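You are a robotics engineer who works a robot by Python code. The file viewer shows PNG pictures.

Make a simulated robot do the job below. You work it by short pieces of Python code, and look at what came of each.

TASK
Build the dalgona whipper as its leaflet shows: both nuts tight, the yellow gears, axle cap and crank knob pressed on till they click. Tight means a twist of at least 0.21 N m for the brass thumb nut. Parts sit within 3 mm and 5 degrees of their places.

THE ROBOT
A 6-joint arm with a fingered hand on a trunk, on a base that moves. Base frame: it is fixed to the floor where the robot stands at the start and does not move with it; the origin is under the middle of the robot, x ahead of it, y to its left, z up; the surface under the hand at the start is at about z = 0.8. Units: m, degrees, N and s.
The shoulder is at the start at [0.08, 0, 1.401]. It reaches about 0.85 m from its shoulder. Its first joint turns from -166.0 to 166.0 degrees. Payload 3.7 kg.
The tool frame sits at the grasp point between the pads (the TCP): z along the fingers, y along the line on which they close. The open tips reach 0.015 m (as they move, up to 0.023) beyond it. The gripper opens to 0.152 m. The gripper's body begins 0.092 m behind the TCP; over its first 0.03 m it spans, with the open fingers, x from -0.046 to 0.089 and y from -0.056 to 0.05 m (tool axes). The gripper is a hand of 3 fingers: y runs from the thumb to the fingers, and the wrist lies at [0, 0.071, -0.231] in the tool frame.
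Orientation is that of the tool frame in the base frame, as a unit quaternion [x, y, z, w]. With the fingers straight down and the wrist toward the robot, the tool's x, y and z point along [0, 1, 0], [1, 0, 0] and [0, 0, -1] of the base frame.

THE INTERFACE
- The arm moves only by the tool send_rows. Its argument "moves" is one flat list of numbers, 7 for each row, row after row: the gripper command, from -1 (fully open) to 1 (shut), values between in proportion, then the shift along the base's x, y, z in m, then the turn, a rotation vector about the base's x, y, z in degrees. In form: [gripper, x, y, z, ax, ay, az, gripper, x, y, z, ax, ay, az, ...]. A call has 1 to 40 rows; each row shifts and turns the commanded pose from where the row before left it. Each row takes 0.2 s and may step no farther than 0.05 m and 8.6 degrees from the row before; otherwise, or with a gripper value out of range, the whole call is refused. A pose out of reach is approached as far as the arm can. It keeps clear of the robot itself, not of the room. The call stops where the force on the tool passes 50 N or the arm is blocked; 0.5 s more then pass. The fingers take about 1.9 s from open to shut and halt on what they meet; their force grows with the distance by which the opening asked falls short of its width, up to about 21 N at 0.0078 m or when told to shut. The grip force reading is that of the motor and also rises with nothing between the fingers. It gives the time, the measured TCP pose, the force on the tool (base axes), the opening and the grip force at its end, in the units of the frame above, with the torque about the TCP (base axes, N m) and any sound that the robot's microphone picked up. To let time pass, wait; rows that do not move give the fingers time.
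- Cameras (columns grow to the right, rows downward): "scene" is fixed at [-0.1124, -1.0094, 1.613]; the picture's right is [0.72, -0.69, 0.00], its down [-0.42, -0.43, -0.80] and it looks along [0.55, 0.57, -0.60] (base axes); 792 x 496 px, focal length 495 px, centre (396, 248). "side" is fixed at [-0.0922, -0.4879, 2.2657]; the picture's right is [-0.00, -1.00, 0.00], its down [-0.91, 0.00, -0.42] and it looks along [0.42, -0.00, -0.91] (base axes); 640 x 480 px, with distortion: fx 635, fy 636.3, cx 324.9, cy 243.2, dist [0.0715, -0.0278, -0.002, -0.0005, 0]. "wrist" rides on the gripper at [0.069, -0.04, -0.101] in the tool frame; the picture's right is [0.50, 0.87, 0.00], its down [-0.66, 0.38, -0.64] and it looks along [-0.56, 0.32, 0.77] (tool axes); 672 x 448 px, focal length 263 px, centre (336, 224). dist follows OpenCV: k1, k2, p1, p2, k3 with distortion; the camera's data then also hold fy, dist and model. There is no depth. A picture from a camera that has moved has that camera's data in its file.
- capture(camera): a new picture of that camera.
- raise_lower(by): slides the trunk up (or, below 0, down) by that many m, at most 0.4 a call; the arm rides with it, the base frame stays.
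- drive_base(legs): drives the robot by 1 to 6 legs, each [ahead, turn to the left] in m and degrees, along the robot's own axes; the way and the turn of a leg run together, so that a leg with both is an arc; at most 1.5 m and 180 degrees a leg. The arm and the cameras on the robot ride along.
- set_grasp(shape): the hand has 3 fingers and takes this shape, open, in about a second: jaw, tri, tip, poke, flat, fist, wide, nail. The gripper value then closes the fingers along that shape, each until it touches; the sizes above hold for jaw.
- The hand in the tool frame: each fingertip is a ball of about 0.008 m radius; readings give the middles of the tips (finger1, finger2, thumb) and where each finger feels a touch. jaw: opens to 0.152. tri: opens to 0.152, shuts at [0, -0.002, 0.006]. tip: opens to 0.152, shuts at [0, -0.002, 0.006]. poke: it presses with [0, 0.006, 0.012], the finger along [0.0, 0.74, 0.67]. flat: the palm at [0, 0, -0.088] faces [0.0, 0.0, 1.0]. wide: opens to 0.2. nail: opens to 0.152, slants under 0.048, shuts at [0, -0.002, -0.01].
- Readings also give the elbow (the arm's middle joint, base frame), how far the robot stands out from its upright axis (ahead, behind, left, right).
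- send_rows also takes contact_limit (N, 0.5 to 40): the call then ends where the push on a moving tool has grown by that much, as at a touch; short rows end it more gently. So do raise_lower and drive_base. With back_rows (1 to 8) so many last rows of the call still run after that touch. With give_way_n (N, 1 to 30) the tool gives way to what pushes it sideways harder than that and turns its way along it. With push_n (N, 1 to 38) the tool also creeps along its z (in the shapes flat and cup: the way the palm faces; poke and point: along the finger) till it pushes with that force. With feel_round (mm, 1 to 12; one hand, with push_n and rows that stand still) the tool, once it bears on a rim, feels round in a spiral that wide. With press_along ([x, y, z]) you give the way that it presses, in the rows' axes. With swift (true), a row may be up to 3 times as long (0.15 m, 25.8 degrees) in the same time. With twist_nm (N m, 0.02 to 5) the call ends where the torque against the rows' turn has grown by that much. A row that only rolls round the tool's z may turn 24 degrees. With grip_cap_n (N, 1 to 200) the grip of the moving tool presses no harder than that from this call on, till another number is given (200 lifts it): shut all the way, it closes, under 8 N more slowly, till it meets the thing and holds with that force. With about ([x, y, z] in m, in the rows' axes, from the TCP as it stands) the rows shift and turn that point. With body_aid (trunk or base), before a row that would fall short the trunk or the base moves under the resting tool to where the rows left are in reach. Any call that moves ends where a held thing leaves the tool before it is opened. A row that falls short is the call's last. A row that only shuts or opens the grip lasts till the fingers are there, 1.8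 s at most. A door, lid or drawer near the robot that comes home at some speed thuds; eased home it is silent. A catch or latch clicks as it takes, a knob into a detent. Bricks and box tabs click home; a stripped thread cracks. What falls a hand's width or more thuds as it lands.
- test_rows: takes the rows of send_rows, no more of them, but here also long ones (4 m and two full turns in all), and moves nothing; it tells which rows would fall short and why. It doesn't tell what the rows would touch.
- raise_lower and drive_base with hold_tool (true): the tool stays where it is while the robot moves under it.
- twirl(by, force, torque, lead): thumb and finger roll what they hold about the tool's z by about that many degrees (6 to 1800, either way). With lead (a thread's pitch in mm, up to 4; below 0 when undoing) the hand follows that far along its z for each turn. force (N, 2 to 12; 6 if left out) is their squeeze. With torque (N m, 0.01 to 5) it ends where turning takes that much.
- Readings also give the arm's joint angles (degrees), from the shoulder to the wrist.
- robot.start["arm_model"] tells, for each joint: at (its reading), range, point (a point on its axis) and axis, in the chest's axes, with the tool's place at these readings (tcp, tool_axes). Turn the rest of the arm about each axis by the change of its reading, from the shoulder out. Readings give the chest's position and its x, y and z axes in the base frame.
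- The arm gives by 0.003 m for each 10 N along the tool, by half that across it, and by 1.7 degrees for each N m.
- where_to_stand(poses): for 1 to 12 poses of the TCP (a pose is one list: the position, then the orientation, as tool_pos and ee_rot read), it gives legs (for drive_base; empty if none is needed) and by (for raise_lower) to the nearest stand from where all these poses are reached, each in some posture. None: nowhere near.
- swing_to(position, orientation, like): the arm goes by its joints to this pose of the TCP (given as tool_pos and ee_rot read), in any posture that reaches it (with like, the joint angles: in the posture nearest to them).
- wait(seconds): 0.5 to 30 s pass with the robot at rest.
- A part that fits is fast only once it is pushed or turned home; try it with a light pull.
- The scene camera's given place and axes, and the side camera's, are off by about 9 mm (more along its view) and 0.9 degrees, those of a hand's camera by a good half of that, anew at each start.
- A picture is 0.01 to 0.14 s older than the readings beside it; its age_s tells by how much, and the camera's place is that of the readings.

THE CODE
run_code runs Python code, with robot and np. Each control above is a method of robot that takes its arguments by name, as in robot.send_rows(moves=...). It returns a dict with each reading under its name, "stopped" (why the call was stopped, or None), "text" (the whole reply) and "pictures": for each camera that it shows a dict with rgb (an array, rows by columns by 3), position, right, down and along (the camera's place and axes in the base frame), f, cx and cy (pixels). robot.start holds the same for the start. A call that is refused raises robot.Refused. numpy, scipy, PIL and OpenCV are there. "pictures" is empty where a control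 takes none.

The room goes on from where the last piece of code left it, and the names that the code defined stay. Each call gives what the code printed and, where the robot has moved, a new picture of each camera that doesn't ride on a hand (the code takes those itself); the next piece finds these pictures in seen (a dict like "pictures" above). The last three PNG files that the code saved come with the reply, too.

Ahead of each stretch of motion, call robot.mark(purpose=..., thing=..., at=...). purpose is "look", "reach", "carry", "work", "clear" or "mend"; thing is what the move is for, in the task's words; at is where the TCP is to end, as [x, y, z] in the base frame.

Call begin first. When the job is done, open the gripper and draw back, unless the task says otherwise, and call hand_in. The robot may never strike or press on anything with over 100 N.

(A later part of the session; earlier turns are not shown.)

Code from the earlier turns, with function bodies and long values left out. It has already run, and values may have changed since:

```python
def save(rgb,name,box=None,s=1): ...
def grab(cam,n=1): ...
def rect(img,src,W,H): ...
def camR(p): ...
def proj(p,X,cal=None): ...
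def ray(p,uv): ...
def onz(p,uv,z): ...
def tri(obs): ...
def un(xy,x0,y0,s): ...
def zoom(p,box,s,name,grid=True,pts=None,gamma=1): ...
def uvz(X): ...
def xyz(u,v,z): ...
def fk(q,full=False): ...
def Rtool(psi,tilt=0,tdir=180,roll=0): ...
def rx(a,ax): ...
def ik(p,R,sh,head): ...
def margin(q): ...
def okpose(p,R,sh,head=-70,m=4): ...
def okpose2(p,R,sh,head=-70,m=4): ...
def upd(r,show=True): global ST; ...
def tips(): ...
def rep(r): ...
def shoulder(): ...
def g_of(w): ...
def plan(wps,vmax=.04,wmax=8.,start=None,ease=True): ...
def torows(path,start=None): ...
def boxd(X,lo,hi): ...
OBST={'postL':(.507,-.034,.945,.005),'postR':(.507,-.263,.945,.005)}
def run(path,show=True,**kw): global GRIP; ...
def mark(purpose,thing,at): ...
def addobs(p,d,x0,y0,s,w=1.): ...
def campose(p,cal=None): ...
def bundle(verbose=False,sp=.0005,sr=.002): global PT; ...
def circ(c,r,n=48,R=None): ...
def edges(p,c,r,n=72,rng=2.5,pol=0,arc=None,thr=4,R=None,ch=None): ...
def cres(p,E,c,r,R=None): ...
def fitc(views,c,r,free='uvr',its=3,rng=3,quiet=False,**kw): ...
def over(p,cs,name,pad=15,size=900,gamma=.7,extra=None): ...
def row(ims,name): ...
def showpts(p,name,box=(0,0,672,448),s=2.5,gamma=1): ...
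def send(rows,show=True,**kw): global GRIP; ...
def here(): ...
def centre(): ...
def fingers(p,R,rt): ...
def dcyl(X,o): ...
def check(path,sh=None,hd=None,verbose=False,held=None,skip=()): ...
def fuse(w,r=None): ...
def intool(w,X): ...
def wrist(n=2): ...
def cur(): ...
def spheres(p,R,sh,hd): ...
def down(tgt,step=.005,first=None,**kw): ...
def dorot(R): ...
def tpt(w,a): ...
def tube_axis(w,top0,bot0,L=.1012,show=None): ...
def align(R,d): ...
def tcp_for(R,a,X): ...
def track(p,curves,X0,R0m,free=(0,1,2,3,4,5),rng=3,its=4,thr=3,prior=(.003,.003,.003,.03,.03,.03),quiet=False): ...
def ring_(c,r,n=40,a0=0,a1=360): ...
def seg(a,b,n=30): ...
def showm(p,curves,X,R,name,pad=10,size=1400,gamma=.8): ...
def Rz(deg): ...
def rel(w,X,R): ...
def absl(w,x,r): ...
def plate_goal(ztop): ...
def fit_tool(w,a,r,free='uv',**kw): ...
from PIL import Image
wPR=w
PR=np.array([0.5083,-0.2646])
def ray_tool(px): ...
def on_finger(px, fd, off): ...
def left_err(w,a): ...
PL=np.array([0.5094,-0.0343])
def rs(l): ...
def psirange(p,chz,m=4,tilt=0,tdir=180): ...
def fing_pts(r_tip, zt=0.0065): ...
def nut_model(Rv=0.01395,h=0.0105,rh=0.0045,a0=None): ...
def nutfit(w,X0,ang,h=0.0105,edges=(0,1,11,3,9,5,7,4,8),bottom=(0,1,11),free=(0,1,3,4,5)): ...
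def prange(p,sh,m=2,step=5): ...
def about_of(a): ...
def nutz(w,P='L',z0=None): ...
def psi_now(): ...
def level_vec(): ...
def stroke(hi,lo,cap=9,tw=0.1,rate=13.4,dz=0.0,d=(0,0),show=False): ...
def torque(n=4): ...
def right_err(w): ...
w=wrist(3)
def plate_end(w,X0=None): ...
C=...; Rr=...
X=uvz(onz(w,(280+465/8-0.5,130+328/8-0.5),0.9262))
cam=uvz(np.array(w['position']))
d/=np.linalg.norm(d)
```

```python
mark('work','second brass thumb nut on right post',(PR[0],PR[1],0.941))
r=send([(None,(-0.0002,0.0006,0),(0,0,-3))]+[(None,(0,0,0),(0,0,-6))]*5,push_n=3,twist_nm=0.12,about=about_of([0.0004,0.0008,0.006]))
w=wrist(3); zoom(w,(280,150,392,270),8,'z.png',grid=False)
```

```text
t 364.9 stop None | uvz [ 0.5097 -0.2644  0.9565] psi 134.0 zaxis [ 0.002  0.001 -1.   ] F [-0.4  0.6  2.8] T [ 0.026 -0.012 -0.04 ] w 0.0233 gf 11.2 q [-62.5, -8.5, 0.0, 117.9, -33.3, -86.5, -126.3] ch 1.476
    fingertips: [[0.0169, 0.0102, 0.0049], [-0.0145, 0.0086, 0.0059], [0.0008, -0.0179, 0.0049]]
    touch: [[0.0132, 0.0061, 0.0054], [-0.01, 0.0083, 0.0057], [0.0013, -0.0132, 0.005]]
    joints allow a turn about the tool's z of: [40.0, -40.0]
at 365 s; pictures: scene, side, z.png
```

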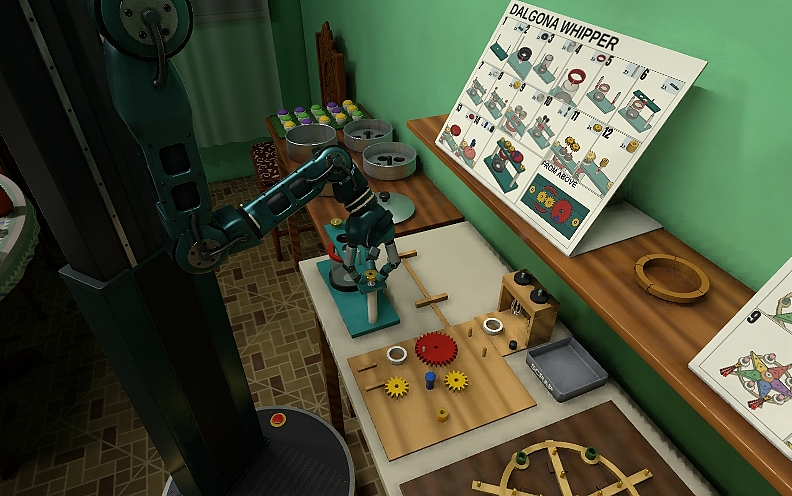

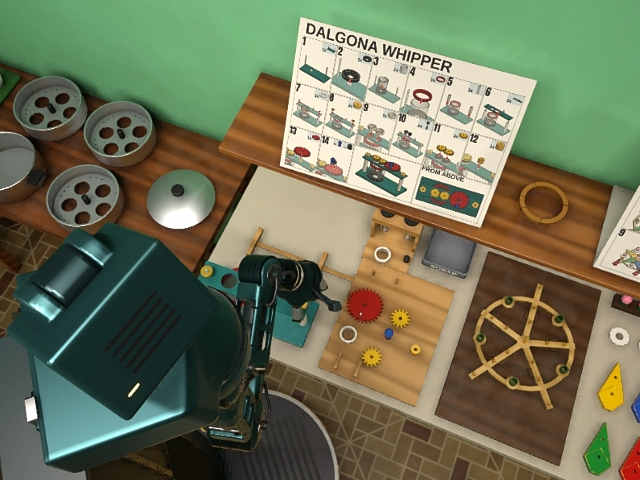

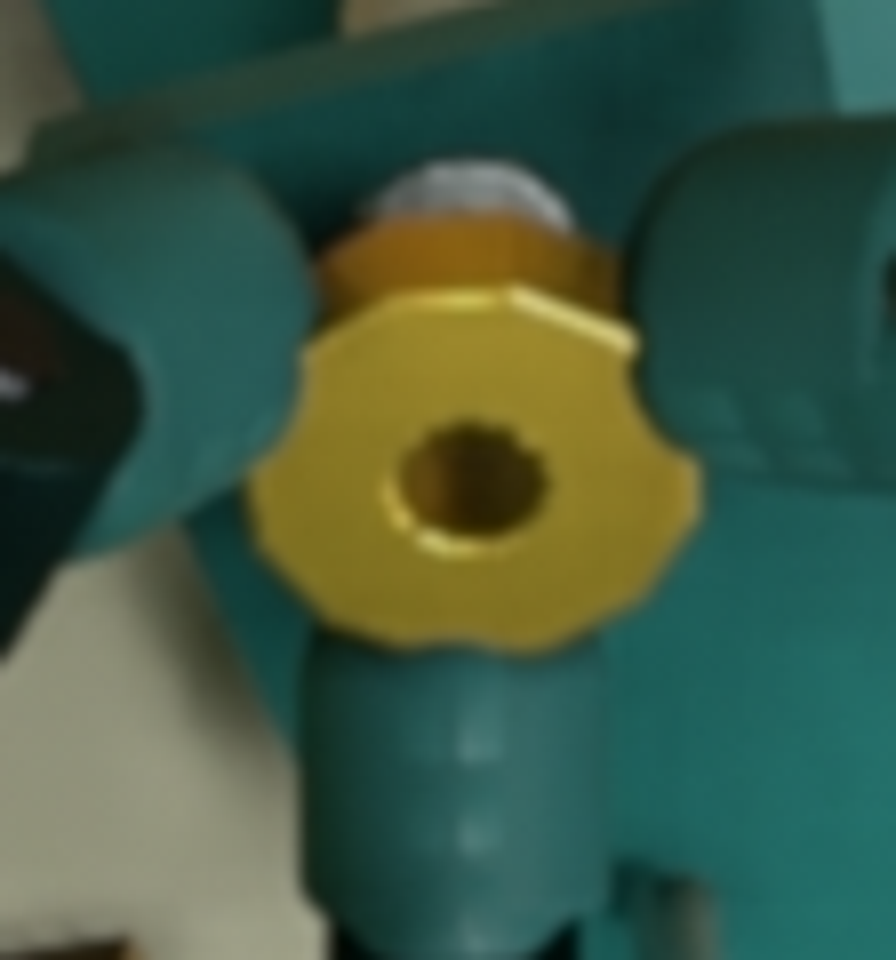

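```python
r=send([(None,(0.0002,0.0006,0),(0,0,-3)),(None,(0.0001,0.0005,0),(0,0,-3))]+[(None,(0,0,0),(0,0,-4))]*4,push_n=3,twist_nm=0.12,about=about_of([0.0004,0.0008,0.006]))
w=wrist(3); zoom(w,(280,150,392,270),8,'z.png',grid=False)
```

```text
t 367.6 stop None | uvz [ 0.5089 -0.2632  0.9522] psi 112.2 zaxis [-0.004  0.    -1.   ] F [ 0.9  0.4 -0.2] T [-0.006 -0.013  0.04 ] w 0.0238 gf 10.4 q [-64.7, -4.3, 0.0, 112.9, -40.2, -99.6, -107.7] ch 1.476
    fingertips: [[0.018, 0.0102, 0.005], [-0.0145, 0.0086, 0.0059], [0.0008, -0.0179, 0.0049]]
    touch: [[0.0142, 0.0064, 0.0049], [-0.0103, 0.0085, 0.0061], [0.0008, -0.0124, 0.0055]]
    joints allow a turn about the tool's z of: [20.0, -60.0]
at 368 s; pictures: scene, side, z.png
```

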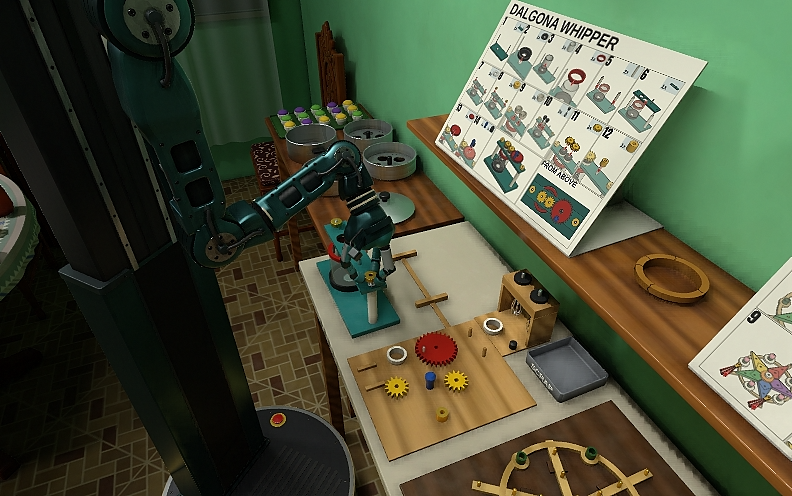

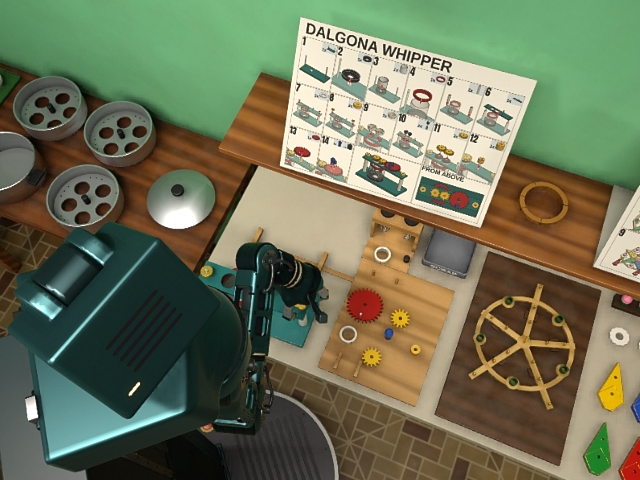

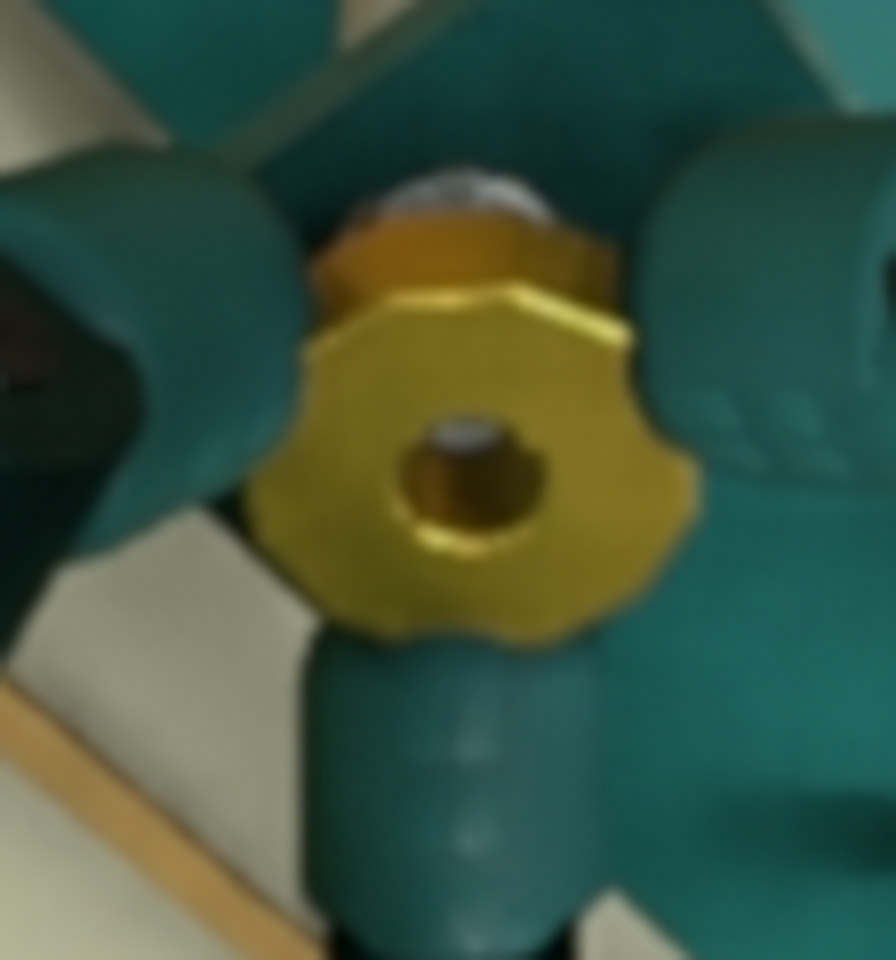

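```python
r=send([(None,(0,0,0),(0,0,-2))]*8+[(None,(0,0,0))]*2,push_n=3,twist_nm=0.12,about=about_of([0.0004,0.0008,0.006]))
w=wrist(3); zoom(w,(280,150,392,270),8,'z.png',grid=False)
nutz(w,'R')
```

```text
t 370.1 stop None | uvz [ 0.5105 -0.2636  0.9457] psi 95.9 zaxis [ 0.001  0.002 -1.   ] F [ 1.6 -1.9  3. ] T [ 0.007 -0.019  0.03 ] w 0.0235 gf 11.2 q [-64.5, -1.3, 0.0, 108.2, -42.0, -108.4, -94.6] ch 1.476
    mean force: [1.18, -2.02, 3.56]
    fingertips: [[0.0166, 0.01, 0.0051], [-0.0145, 0.0086, 0.0059], [0.0011, -0.0177, 0.0059]]
    touch: [[0.0134, 0.0072, 0.0041], [-0.0104, 0.0084, 0.0057], [0.0013, -0.0133, 0.0065]]
    joints allow a turn about the tool's z of: [10.0, -70.0]
nut top z 0.9434 side off [-0.0005  0.0007]  tcp [ 0.5097 -0.2637  0.9452] dz 0.0000
at 370 s; pictures: scene, side, z.png
```

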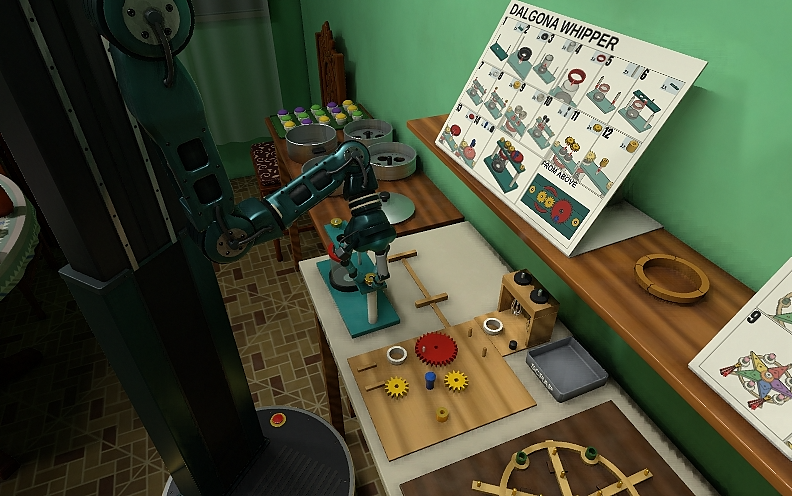

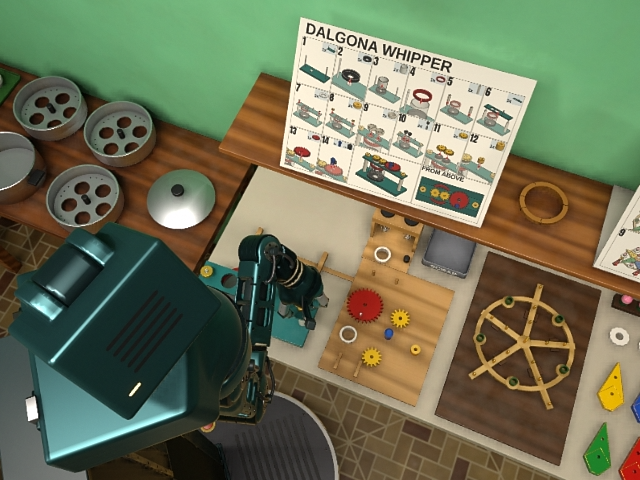

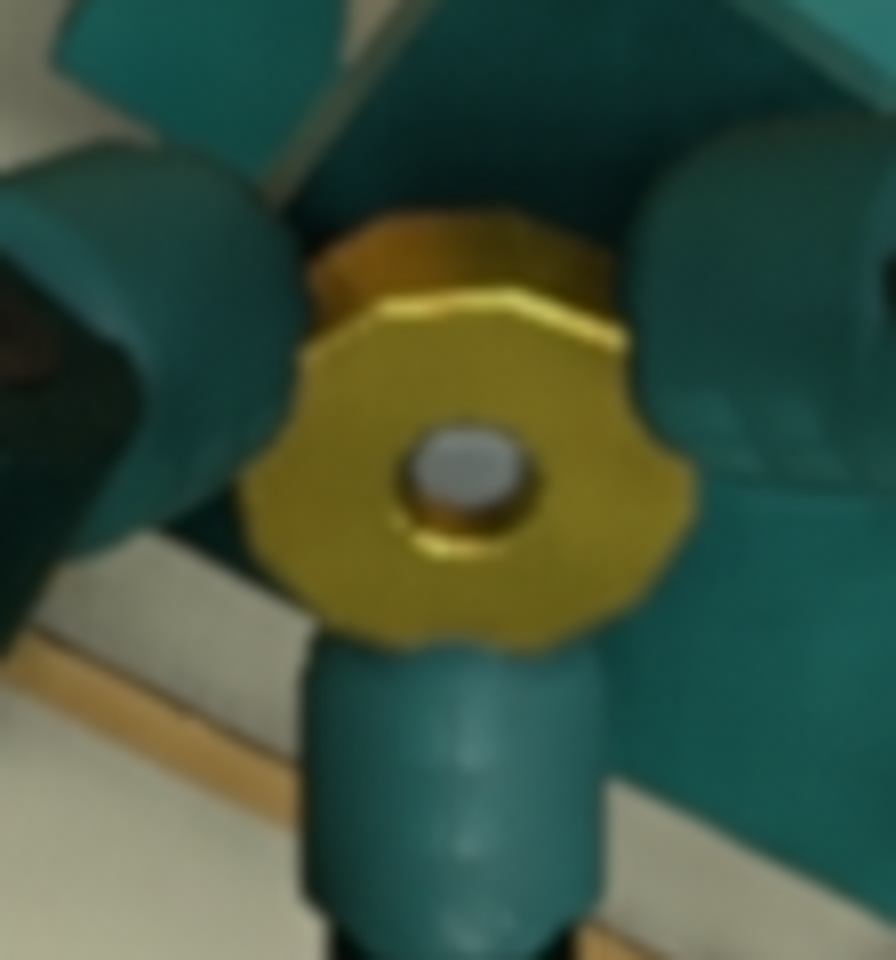

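```python
for k in range(5):
    r,s=stroke(167,92,d=(-0.0006,-0.0005) if k==0 else (0,0),dz=-0.001 if k in (0,3) else 0,rate=15.1)
    if s: break
w=wrist(2); zoom(w,(280,150,392,270),8,'z.png',grid=False)
```

```text
t 375.6 psi 166.9->92.1 gf 6.5/8.7 w 0.0225 F [-0.1 -0.8 -0.7] -> [-2.1 -1.5 -0.6] Tz 0.040 at [ 0.5073 -0.2644  0.9435]  []
t 380.6 psi 167.2->91.7 gf 6.3/6.4 w 0.0226 F [-0.6  1.8  0.8] -> [ 1.2 -0.3  0. ] Tz 0.020 at [ 0.5097 -0.2644  0.9432]  []
t 385.1 psi 167.2->91.7 gf 6.5/8.8 w 0.0224 F [1.3 0.5 1.4] -> [-1.5 -1.7  1.1] Tz 0.070 at [ 0.5078 -0.2654  0.9425]  []
t 389.6 psi 167.2->92.0 gf 6.1/6.2 w 0.0232 F [-0.1  0.4  0.5] -> [ 0.7 -0.2 -0.3] Tz 0.030 at [ 0.5076 -0.2643  0.9431]  []
t 394.5 psi 167.0->91.9 gf 6.3/6.2 w 0.0227 F [ 0.9  1.8 -0.1] -> [-0.7  0.2 -0.9] Tz 0.030 at [ 0.5074 -0.2636  0.9408]  []
at 394 s; pictures: scene, side, z.png
```

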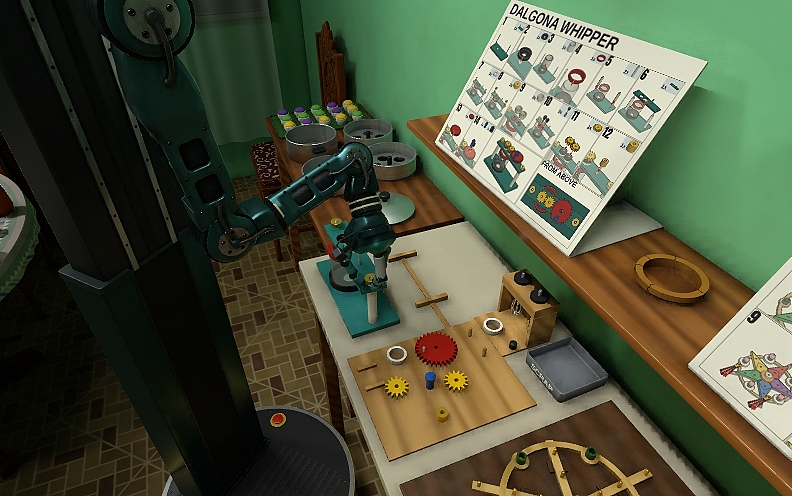

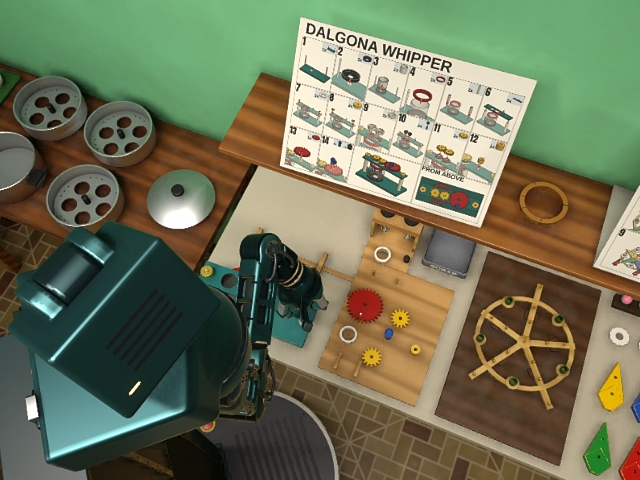

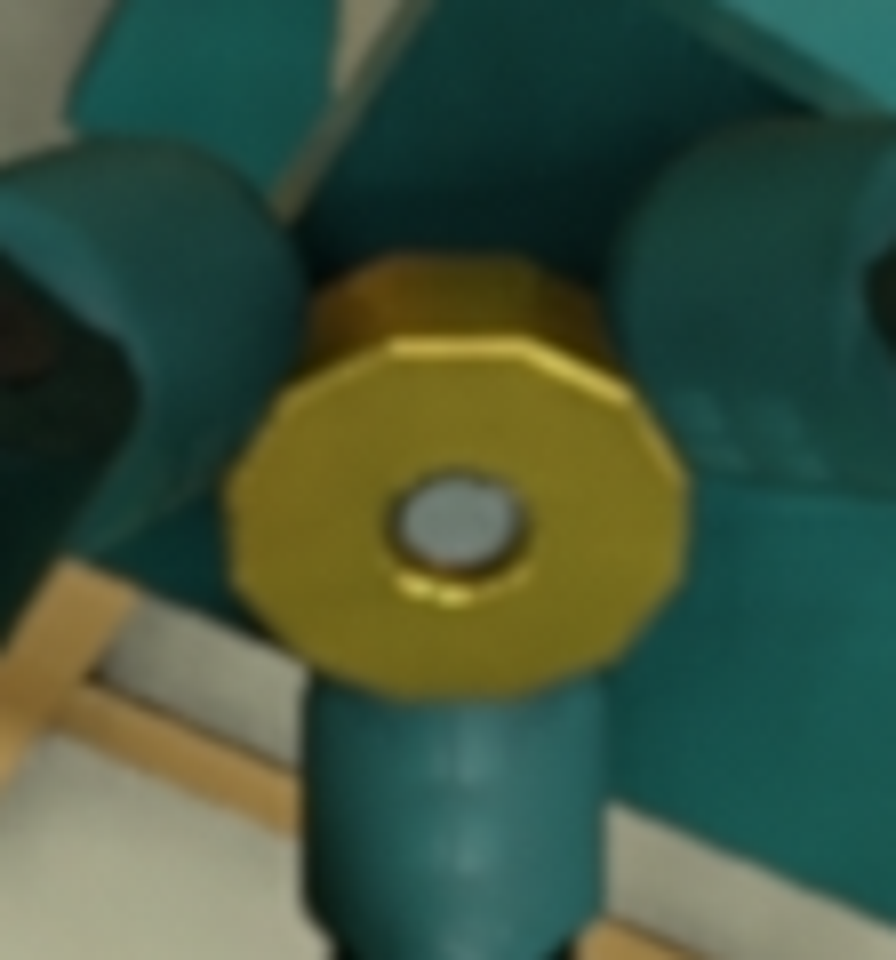

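```python
for k in range(18):
    r,s=stroke(167,92,dz=-0.0006 if k==8 else 0,rate=15.1)
    if s or r['ft_torque'][2]>0.11: break
w=wrist(2); zoom(w,(280,150,392,270),8,'z.png',grid=False)
```

```text
t 399.3 psi 167.3->91.9 gf 6.8/6.8 w 0.0238 F [ 1.6 -0.2 -0.3] -> [ 0.7 -2.7  0.4] Tz 0.000 at [ 0.5077 -0.2658  0.9428]  []
t 404.0 psi 167.0->92.2 gf 9.2/8.7 w 0.0242 F [ 0.5 -0.9 -0.3] -> [-0.2 -0.8  0.5] Tz 0.040 at [ 0.5078 -0.264   0.9427]  []
t 409.1 psi 167.0->92.1 gf 6.4/7.2 w 0.0230 F [ 0.8  0.1 -0.2] -> [ 0.1 -3.3  0.3] Tz 0.030 at [ 0.5084 -0.2646  0.9429]  []
t 413.9 psi 166.9->91.7 gf 9.1/9.2 w 0.0225 F [ 0.8 -1.1 -0.2] -> [-1.1 -1.7  0.2] Tz 0.040 at [ 0.5072 -0.265   0.9423]  []
t 418.8 psi 167.2->92.2 gf 8.9/9.0 w 0.0224 F [-0.6 -0.3 -0.1] -> [-1.1  2.  -1. ] Tz 0.020 at [ 0.5074 -0.2651  0.9424]  []
t 423.6 psi 167.0->91.9 gf 6.0/6.2 w 0.0217 F [0.5 1.5 0.4] -> [-0.3  0.3  1. ] Tz -0.010 at [ 0.5077 -0.2654  0.9417]  []
t 428.9 psi 167.0->92.0 gf 8.8/9.6 w 0.0224 F [1.8 0.3 0.2] -> [-0.9 -1.5 -0.6] Tz 0.030 at [ 0.5063 -0.2652  0.9428]  []
t 433.6 psi 167.4->92.0 gf 9.3/9.7 w 0.0221 F [-0.1  0.4  0.1] -> [-0.3  0.2  0.7] Tz 0.030 at [ 0.5083 -0.2641  0.9433]  []
t 438.4 psi 167.1->91.7 gf 6.3/9.4 w 0.0221 F [ 0.1 -0.4  0.3] -> [ 1.7 -3.1  0.8] Tz 0.050 at [ 0.5083 -0.2641  0.9427]  []
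t 443.9 psi 167.0->92.4 gf 9.4/6.1 w 0.0260 F [ 0.6 -0.3  2.8] -> [ 1.  -0.8  0.8] Tz 0.000 at [ 0.5079 -0.2652  0.9419]  []
t 448.6 psi 166.8->91.7 gf 6.9/9.2 w 0.0235 F [-0.4 -0.5 -1.1] -> [-0.1  0.2 -0.9] Tz 0.040 at [ 0.5083 -0.265   0.9417]  []
t 453.4 psi 167.2->92.0 gf 6.3/9.3 w 0.0220 F [-0.  -0.4 -0.6] -> [-0.8 -4.   0.1] Tz 0.000 at [ 0.507  -0.2644  0.9411]  []
t 458.8 psi 167.1->91.9 gf 5.8/5.9 w 0.0234 F [-0.6 -0.4 -0.4] -> [ 0.2 -1.2  0.4] Tz 0.070 at [ 0.5072 -0.265   0.9424]  []
t 463.5 psi 167.1->91.9 gf 9.2/9.0 w 0.0229 F [-0.3 -0.3 -0.4] -> [ 2.1 -0.7 -0.1] Tz 0.040 at [ 0.5082 -0.2644  0.9413]  []
t 467.9 psi 167.1->92.2 gf 6.6/8.6 w 0.0240 F [ 0.2 -0.2  0.1] -> [-0.6 -2.   0.6] Tz 0.080 at [ 0.508  -0.2647  0.9413]  []
t 472.6 psi 167.0->120.8 gf 6.5/9.5 w 0.0232 F [ 0.4  0.  -0.2] -> [ 1.6 -1.3  0.4] Tz 0.000 at [ 0.5099 -0.2646  0.9418] stopped in row 4: the torque grew by the amount asked; the commanded pose is now the measured one []
at 473 s; pictures: scene, side, z.png
```

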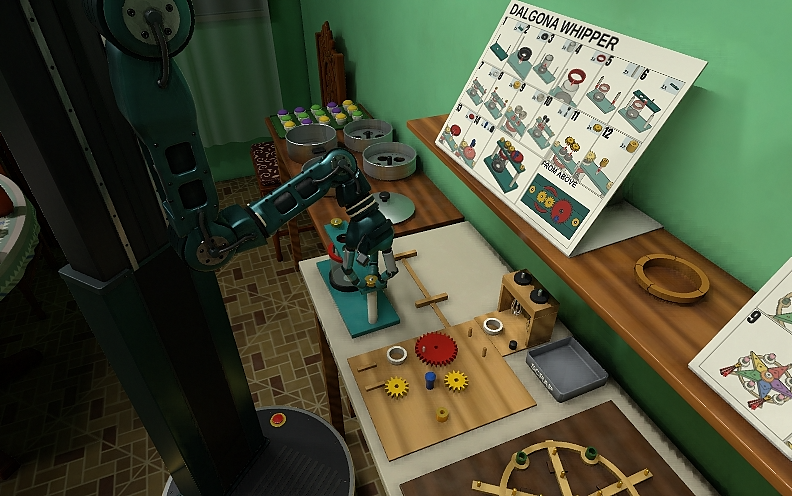

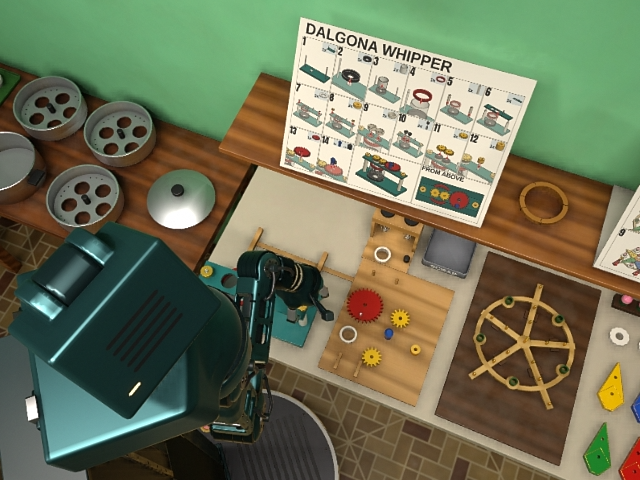

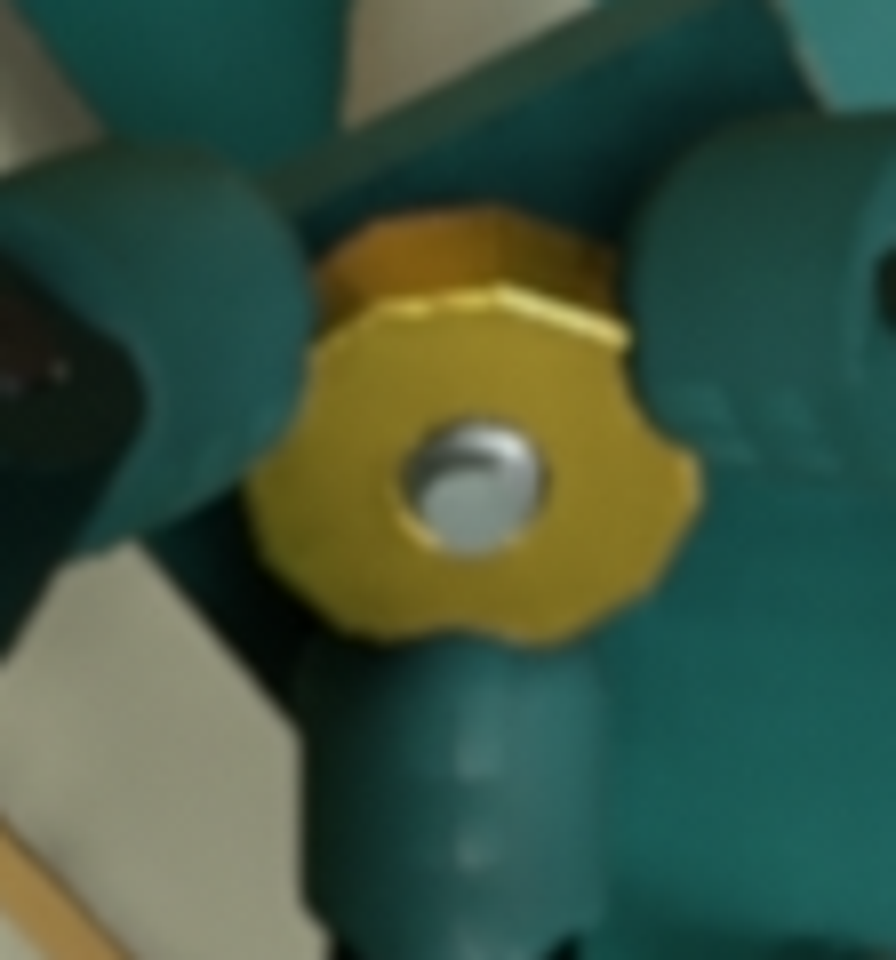

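```python
r=send([(1,(0,0,0))]*3,grip_cap_n=200)
r=send([(1,(0,0,0),(0,0,-2.5))]*6,twist_nm=0.32)
for k in range(6):
    if r['ft_torque'][2]>=0.295 or psi_now()<92: break
    st=float(np.clip((0.31-r['ft_torque'][2])/0.025,1.5,4))
    r=send([(1,(0,0,0),(0,0,-st/2))]*2,show=False); print(psi_now(),r['ft_torque'],r['stopped'])
r=send([(1,(0,0,0))],show=False); print(r['ft_torque'], r['text'][-200:])
w=wrist(2); zoom(w,(280,150,392,270),8,'z.png',grid=False)
```

```text
t 473.4 stop None | uvz [ 0.5102 -0.2647  0.9414] psi 121.2 zaxis [ 0.  0. -1.] F [ 3.3 -1.4 -0.2] T [-0.027  0.043  0.04 ] w 0.0233 gf 21.2 q [-64.1, -6.6, 0.0, 112.9, -38.0, -91.9, -113.3] ch 1.475
    mean force: [2.18, -1.78, -0.03]
    fingertips: [[0.0171, 0.0102, 0.0065], [-0.0147, 0.0091, 0.0044], [0.0004, -0.017, 0.0054]]
    touch: [[0.0128, 0.0071, 0.0053], [-0.0097, 0.0075, 0.0049], [0.0011, -0.0117, 0.005]]
    joints allow a turn about the tool's z of: [30.0, -50.0]
t 475.5 stop None | uvz [ 0.51   -0.2639  0.9416] psi 106.8 zaxis [-0.001 -0.003 -1.   ] F [ 1.8 -3.9  0.3] T [-0.033  0.03   0.24 ] w 0.0233 gf 21.0 q [-64.8, -3.5, 0.0, 109.8, -41.1, -101.2, -102.1] ch 1.474
    fingertips: [[0.0171, 0.0102, 0.0065], [-0.0147, 0.0091, 0.0044], [0.0004, -0.017, 0.0054]]
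    touch: [[0.0131, 0.0084, 0.006], [-0.0101, 0.0066, 0.0055], [0.002, -0.013, 0.0054]]
    joints allow a turn about the tool's z of: [20.0, -60.0]
103.73341801109449 [0.0, 0.0, 0.28] None
102.47593386646018 [0.02, 0.04, 0.3] None
[0.0, 0.04, 0.25]  [0.0888, -0.2521, -70.9]
stands out: [0.325, 0.268, 0.311, 0.304]
chest position: [0.0897, -0.2534, 1.4742]
chest axes: [[0.3342, -0.9425, -0.0007], [0.9425, 0.3342, -0.0003], [0.0006, -0.0006, 1.0]]
at 478 s; pictures: scene, side, z.png
```

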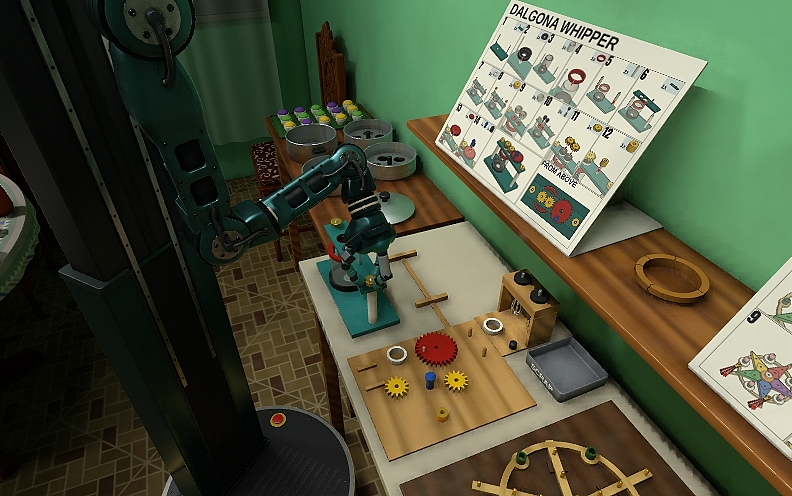

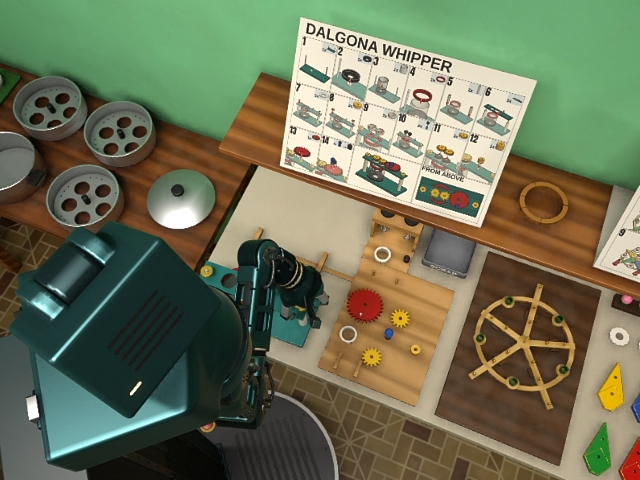

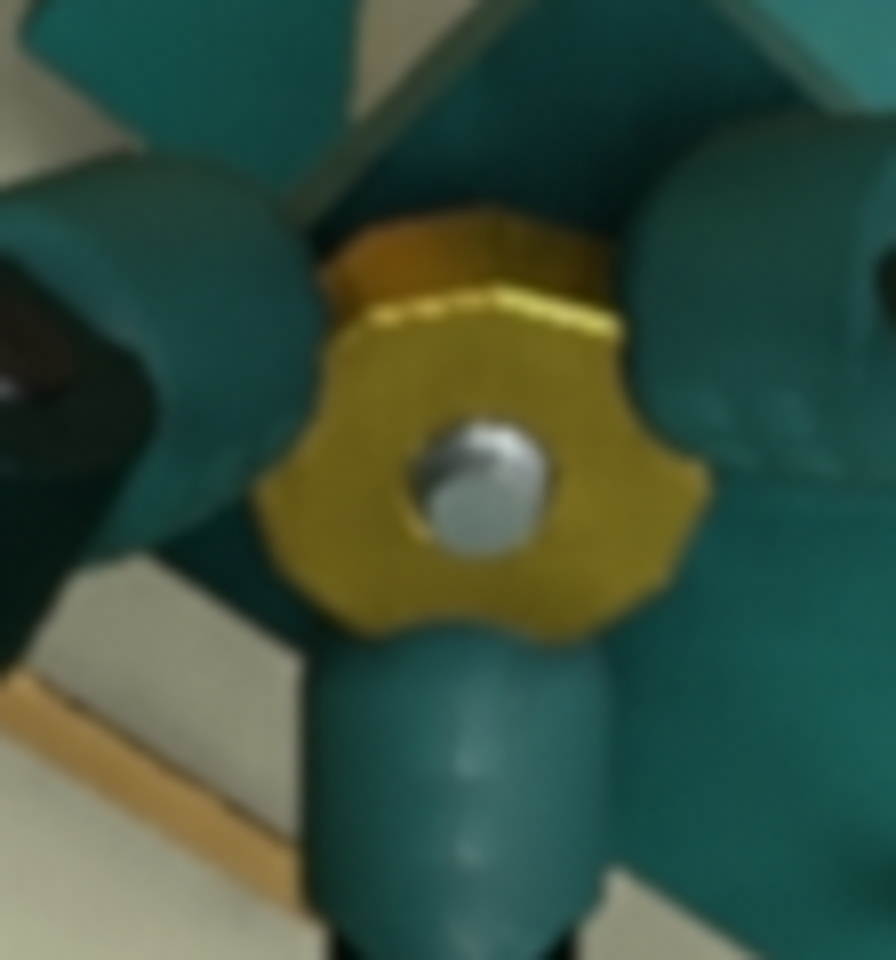

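```python
r=send([(1,(0,0,0),(0,0,-1.0))]*2,twist_nm=0.1)
r=send([(1,(0,0,0))],show=False); print(r['ft_torque'])
sc=grab('scene',4); sd=grab('side',4)
zoom(sc,(370,330,425,380),16,'z.png',grid=False)
zoom(sc,(470,305,520,350),16,'z2.png',grid=False)
zoom(sd,(300,20,540,230),5,'z3.png',grid=False)
```

```text
t 478.9 stop None | uvz [ 0.5098 -0.2642  0.9417] psi 100.4 zaxis [ 0.001  0.002 -1.   ] F [ 3.  -3.1 -0.2] T [-0.001  0.032  0.28 ] w 0.023 gf 20.7 q [-64.5, -2.5, 0.0, 108.7, -41.5, -104.9, -97.4] ch 1.474
    fingertips: [[0.0171, 0.0102, 0.0065], [-0.0147, 0.0091, 0.0044], [-0.0005, -0.0171, 0.0055]]
    touch: [[0.0125, 0.0083, 0.0063], [-0.01, 0.007, 0.0042], [0.0019, -0.0133, 0.0049]]
    joints allow a turn about the tool's z of: [10.0, -70.0]
[0.02, 0.01, 0.3]
at 480 s; pictures: scene, side, z.png, z2.png, z3.png
```

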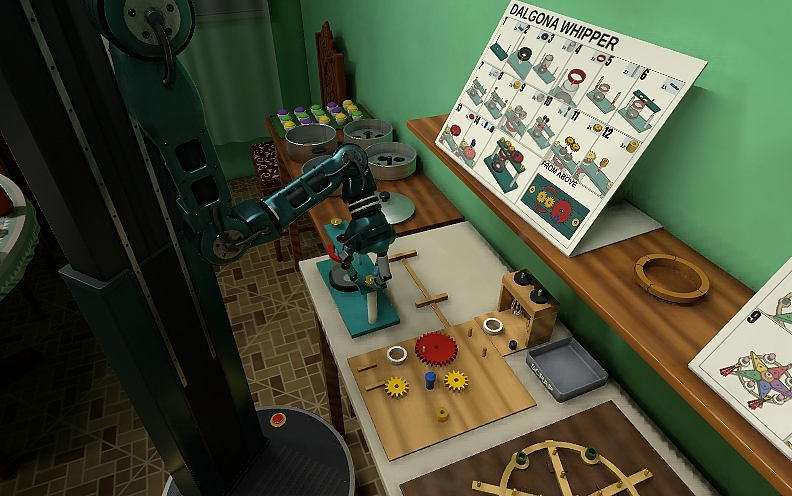

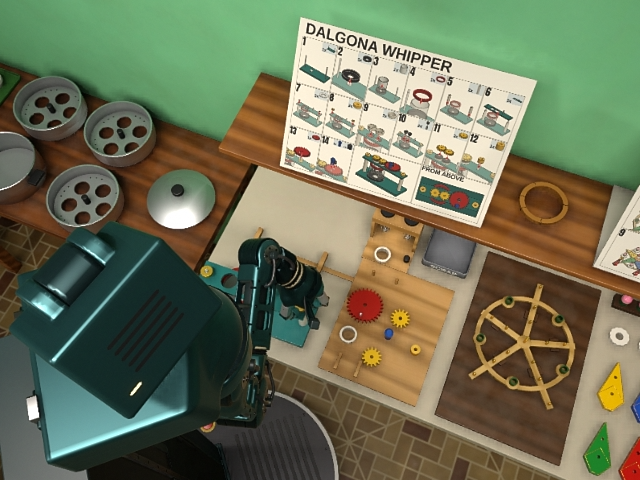

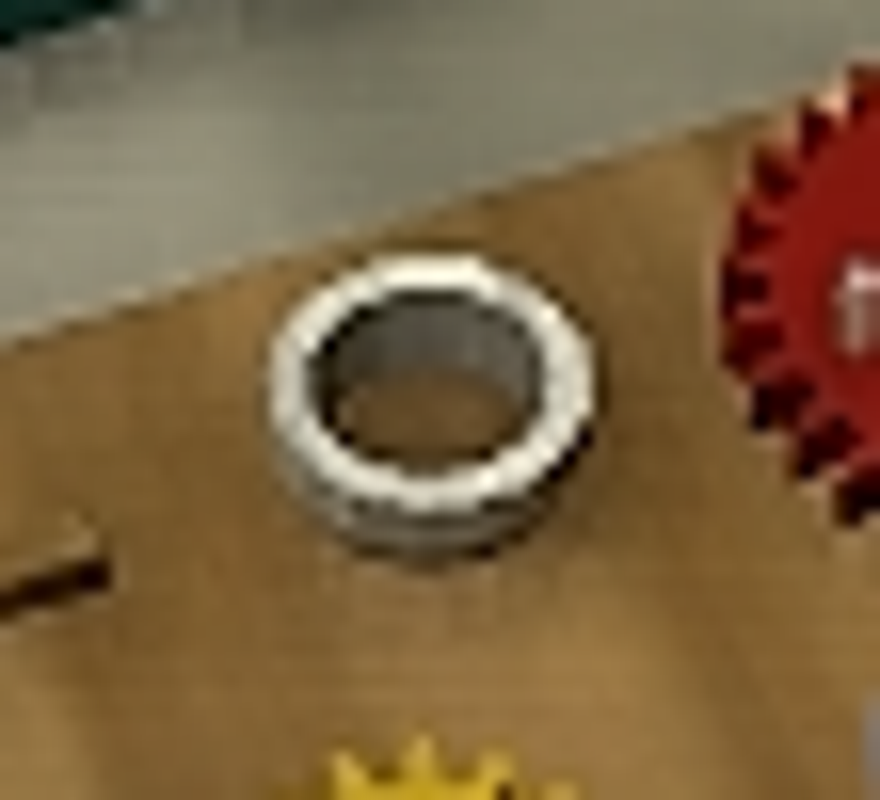

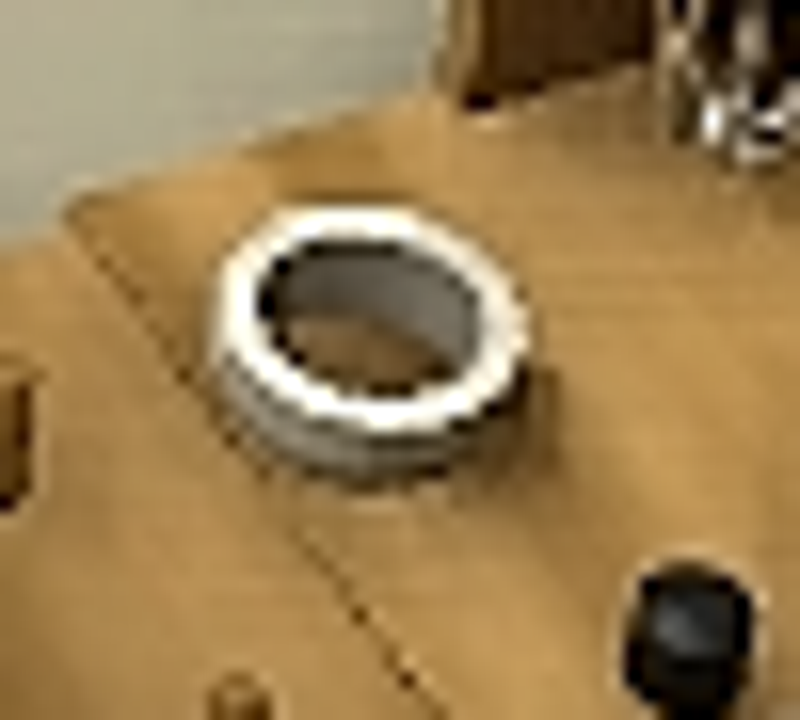

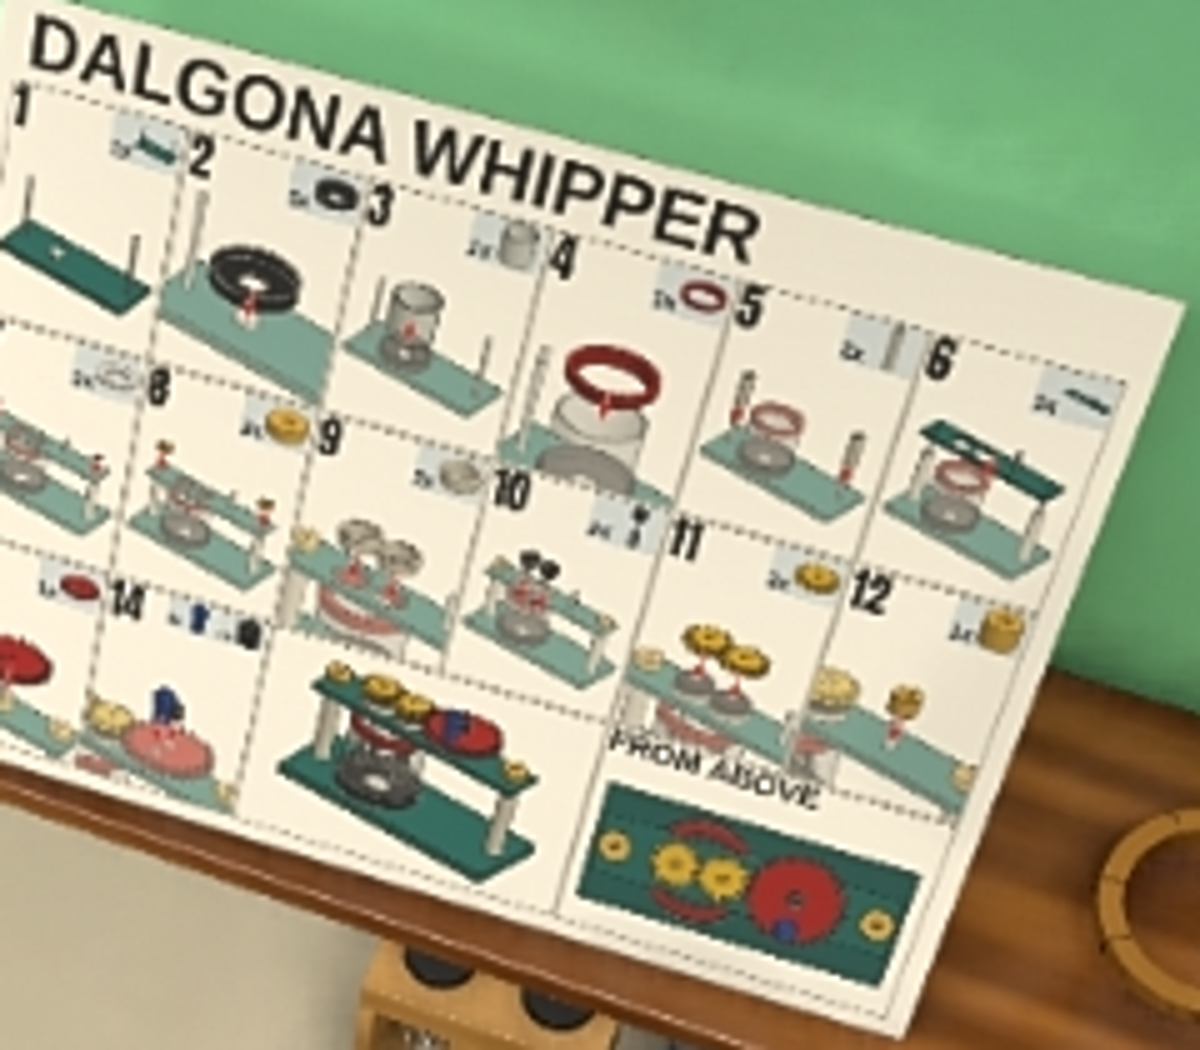

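```python
OBST['nutR']=(PR[0],PR[1],0.9375,0.014)
p0=here(); g=g_of(0.04)
mark('clear','second brass thumb nut',(p0[0],p0[1],0.965))
send([(g,(0,0,0))],show=False)
r=run(plan([((p0[0]-0.0005,p0[1]-0.001,0.965),Rtool(106),g)],vmax=0.02),show=False); print(r['stopped'],here())
wRn=wrist(2)
g=g_of(0.054); R1=Rtool(128)
path=plan([((0.512,-0.31,0.975),Rtool(116),g),((0.517,-0.372,0.955),R1,g),((0.517,-0.376,0.90),R1,g),((0.517,-0.376,0.846),R1,g)])
check(path)
```

```text
None [ 0.5101 -0.2672  0.9664]
rows 7 min shelf,table,obst,margin [ 0.134  0.084  0.02  13.042] {} max dq [ 9.  2.  0.  9.  6.  9. 12.] end q [ -38.   -6.    0.   92.  -30.  -57. -130.]
at 482 s; pictures: scene, side
```

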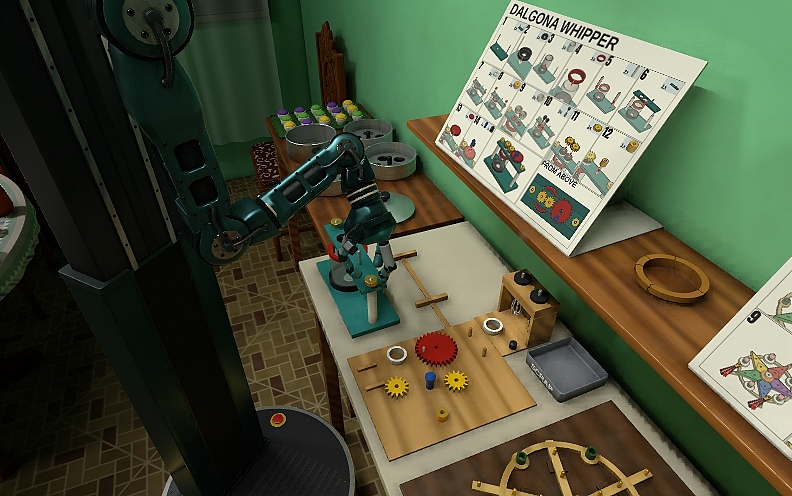

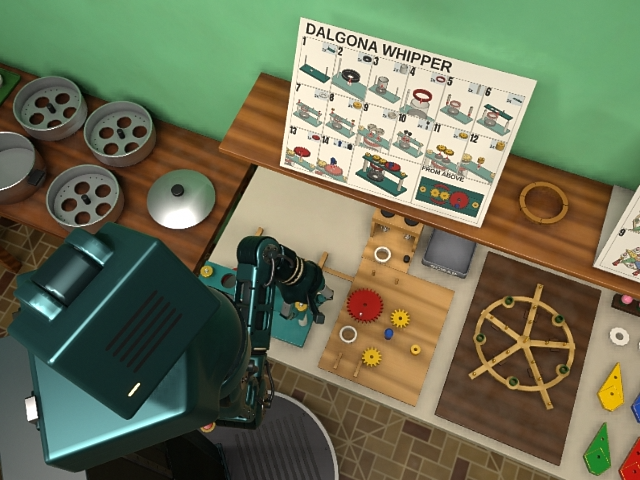

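```python
mark('reach','white bushing',(0.517,-0.376,0.826))
path=plan([((0.512,-0.31,0.975),Rtool(116),g),((0.517,-0.372,0.955),R1,g),((0.517,-0.376,0.90),R1,g),((0.517,-0.376,0.846),R1,g)],vmax=0.032)
run(path)
w=wrist(3); wb1=w
c=fitc([w],(0.517,-0.376,0.822),0.020,free='uvr'); c2=fitc([w],(c[0],c[1],0.822),0.015,free='uvr')
zoom(w,(270,120,402,260),7,'z.png',grid=False)
Image.fromarray(np.clip(w['rgb'],0,255).astype(np.uint8)).resize((1344,896),Image.LANCZOS).save('w.png')
```

```text
t 483.7 stop None | uvz [ 0.5171 -0.3734  0.844 ] psi 127.7 zaxis [ 0.004  0.    -1.   ] F [ 0.5 -1.1 -0.4] T [ 0.039 -0.018  0.01 ] w 0.0554 gf 0.1 q [-38.0, -6.2, 0.0, 91.3, -29.8, -56.2, -129.3] ch 1.475
    fingertips: [[0.0303, 0.0184, 0.0055], [-0.0302, 0.0172, 0.0055], [0.0009, -0.0361, 0.0061]]
    joints allow a turn about the tool's z of: [110.0, -20.0]
fit [ 0.5153 -0.3749  0.822   0.0205] n [72] med res 0.09
fit [ 0.5153 -0.375   0.822   0.0153] n [72] med res 0.09
at 484 s; pictures: scene, side, z.png, w.png
```

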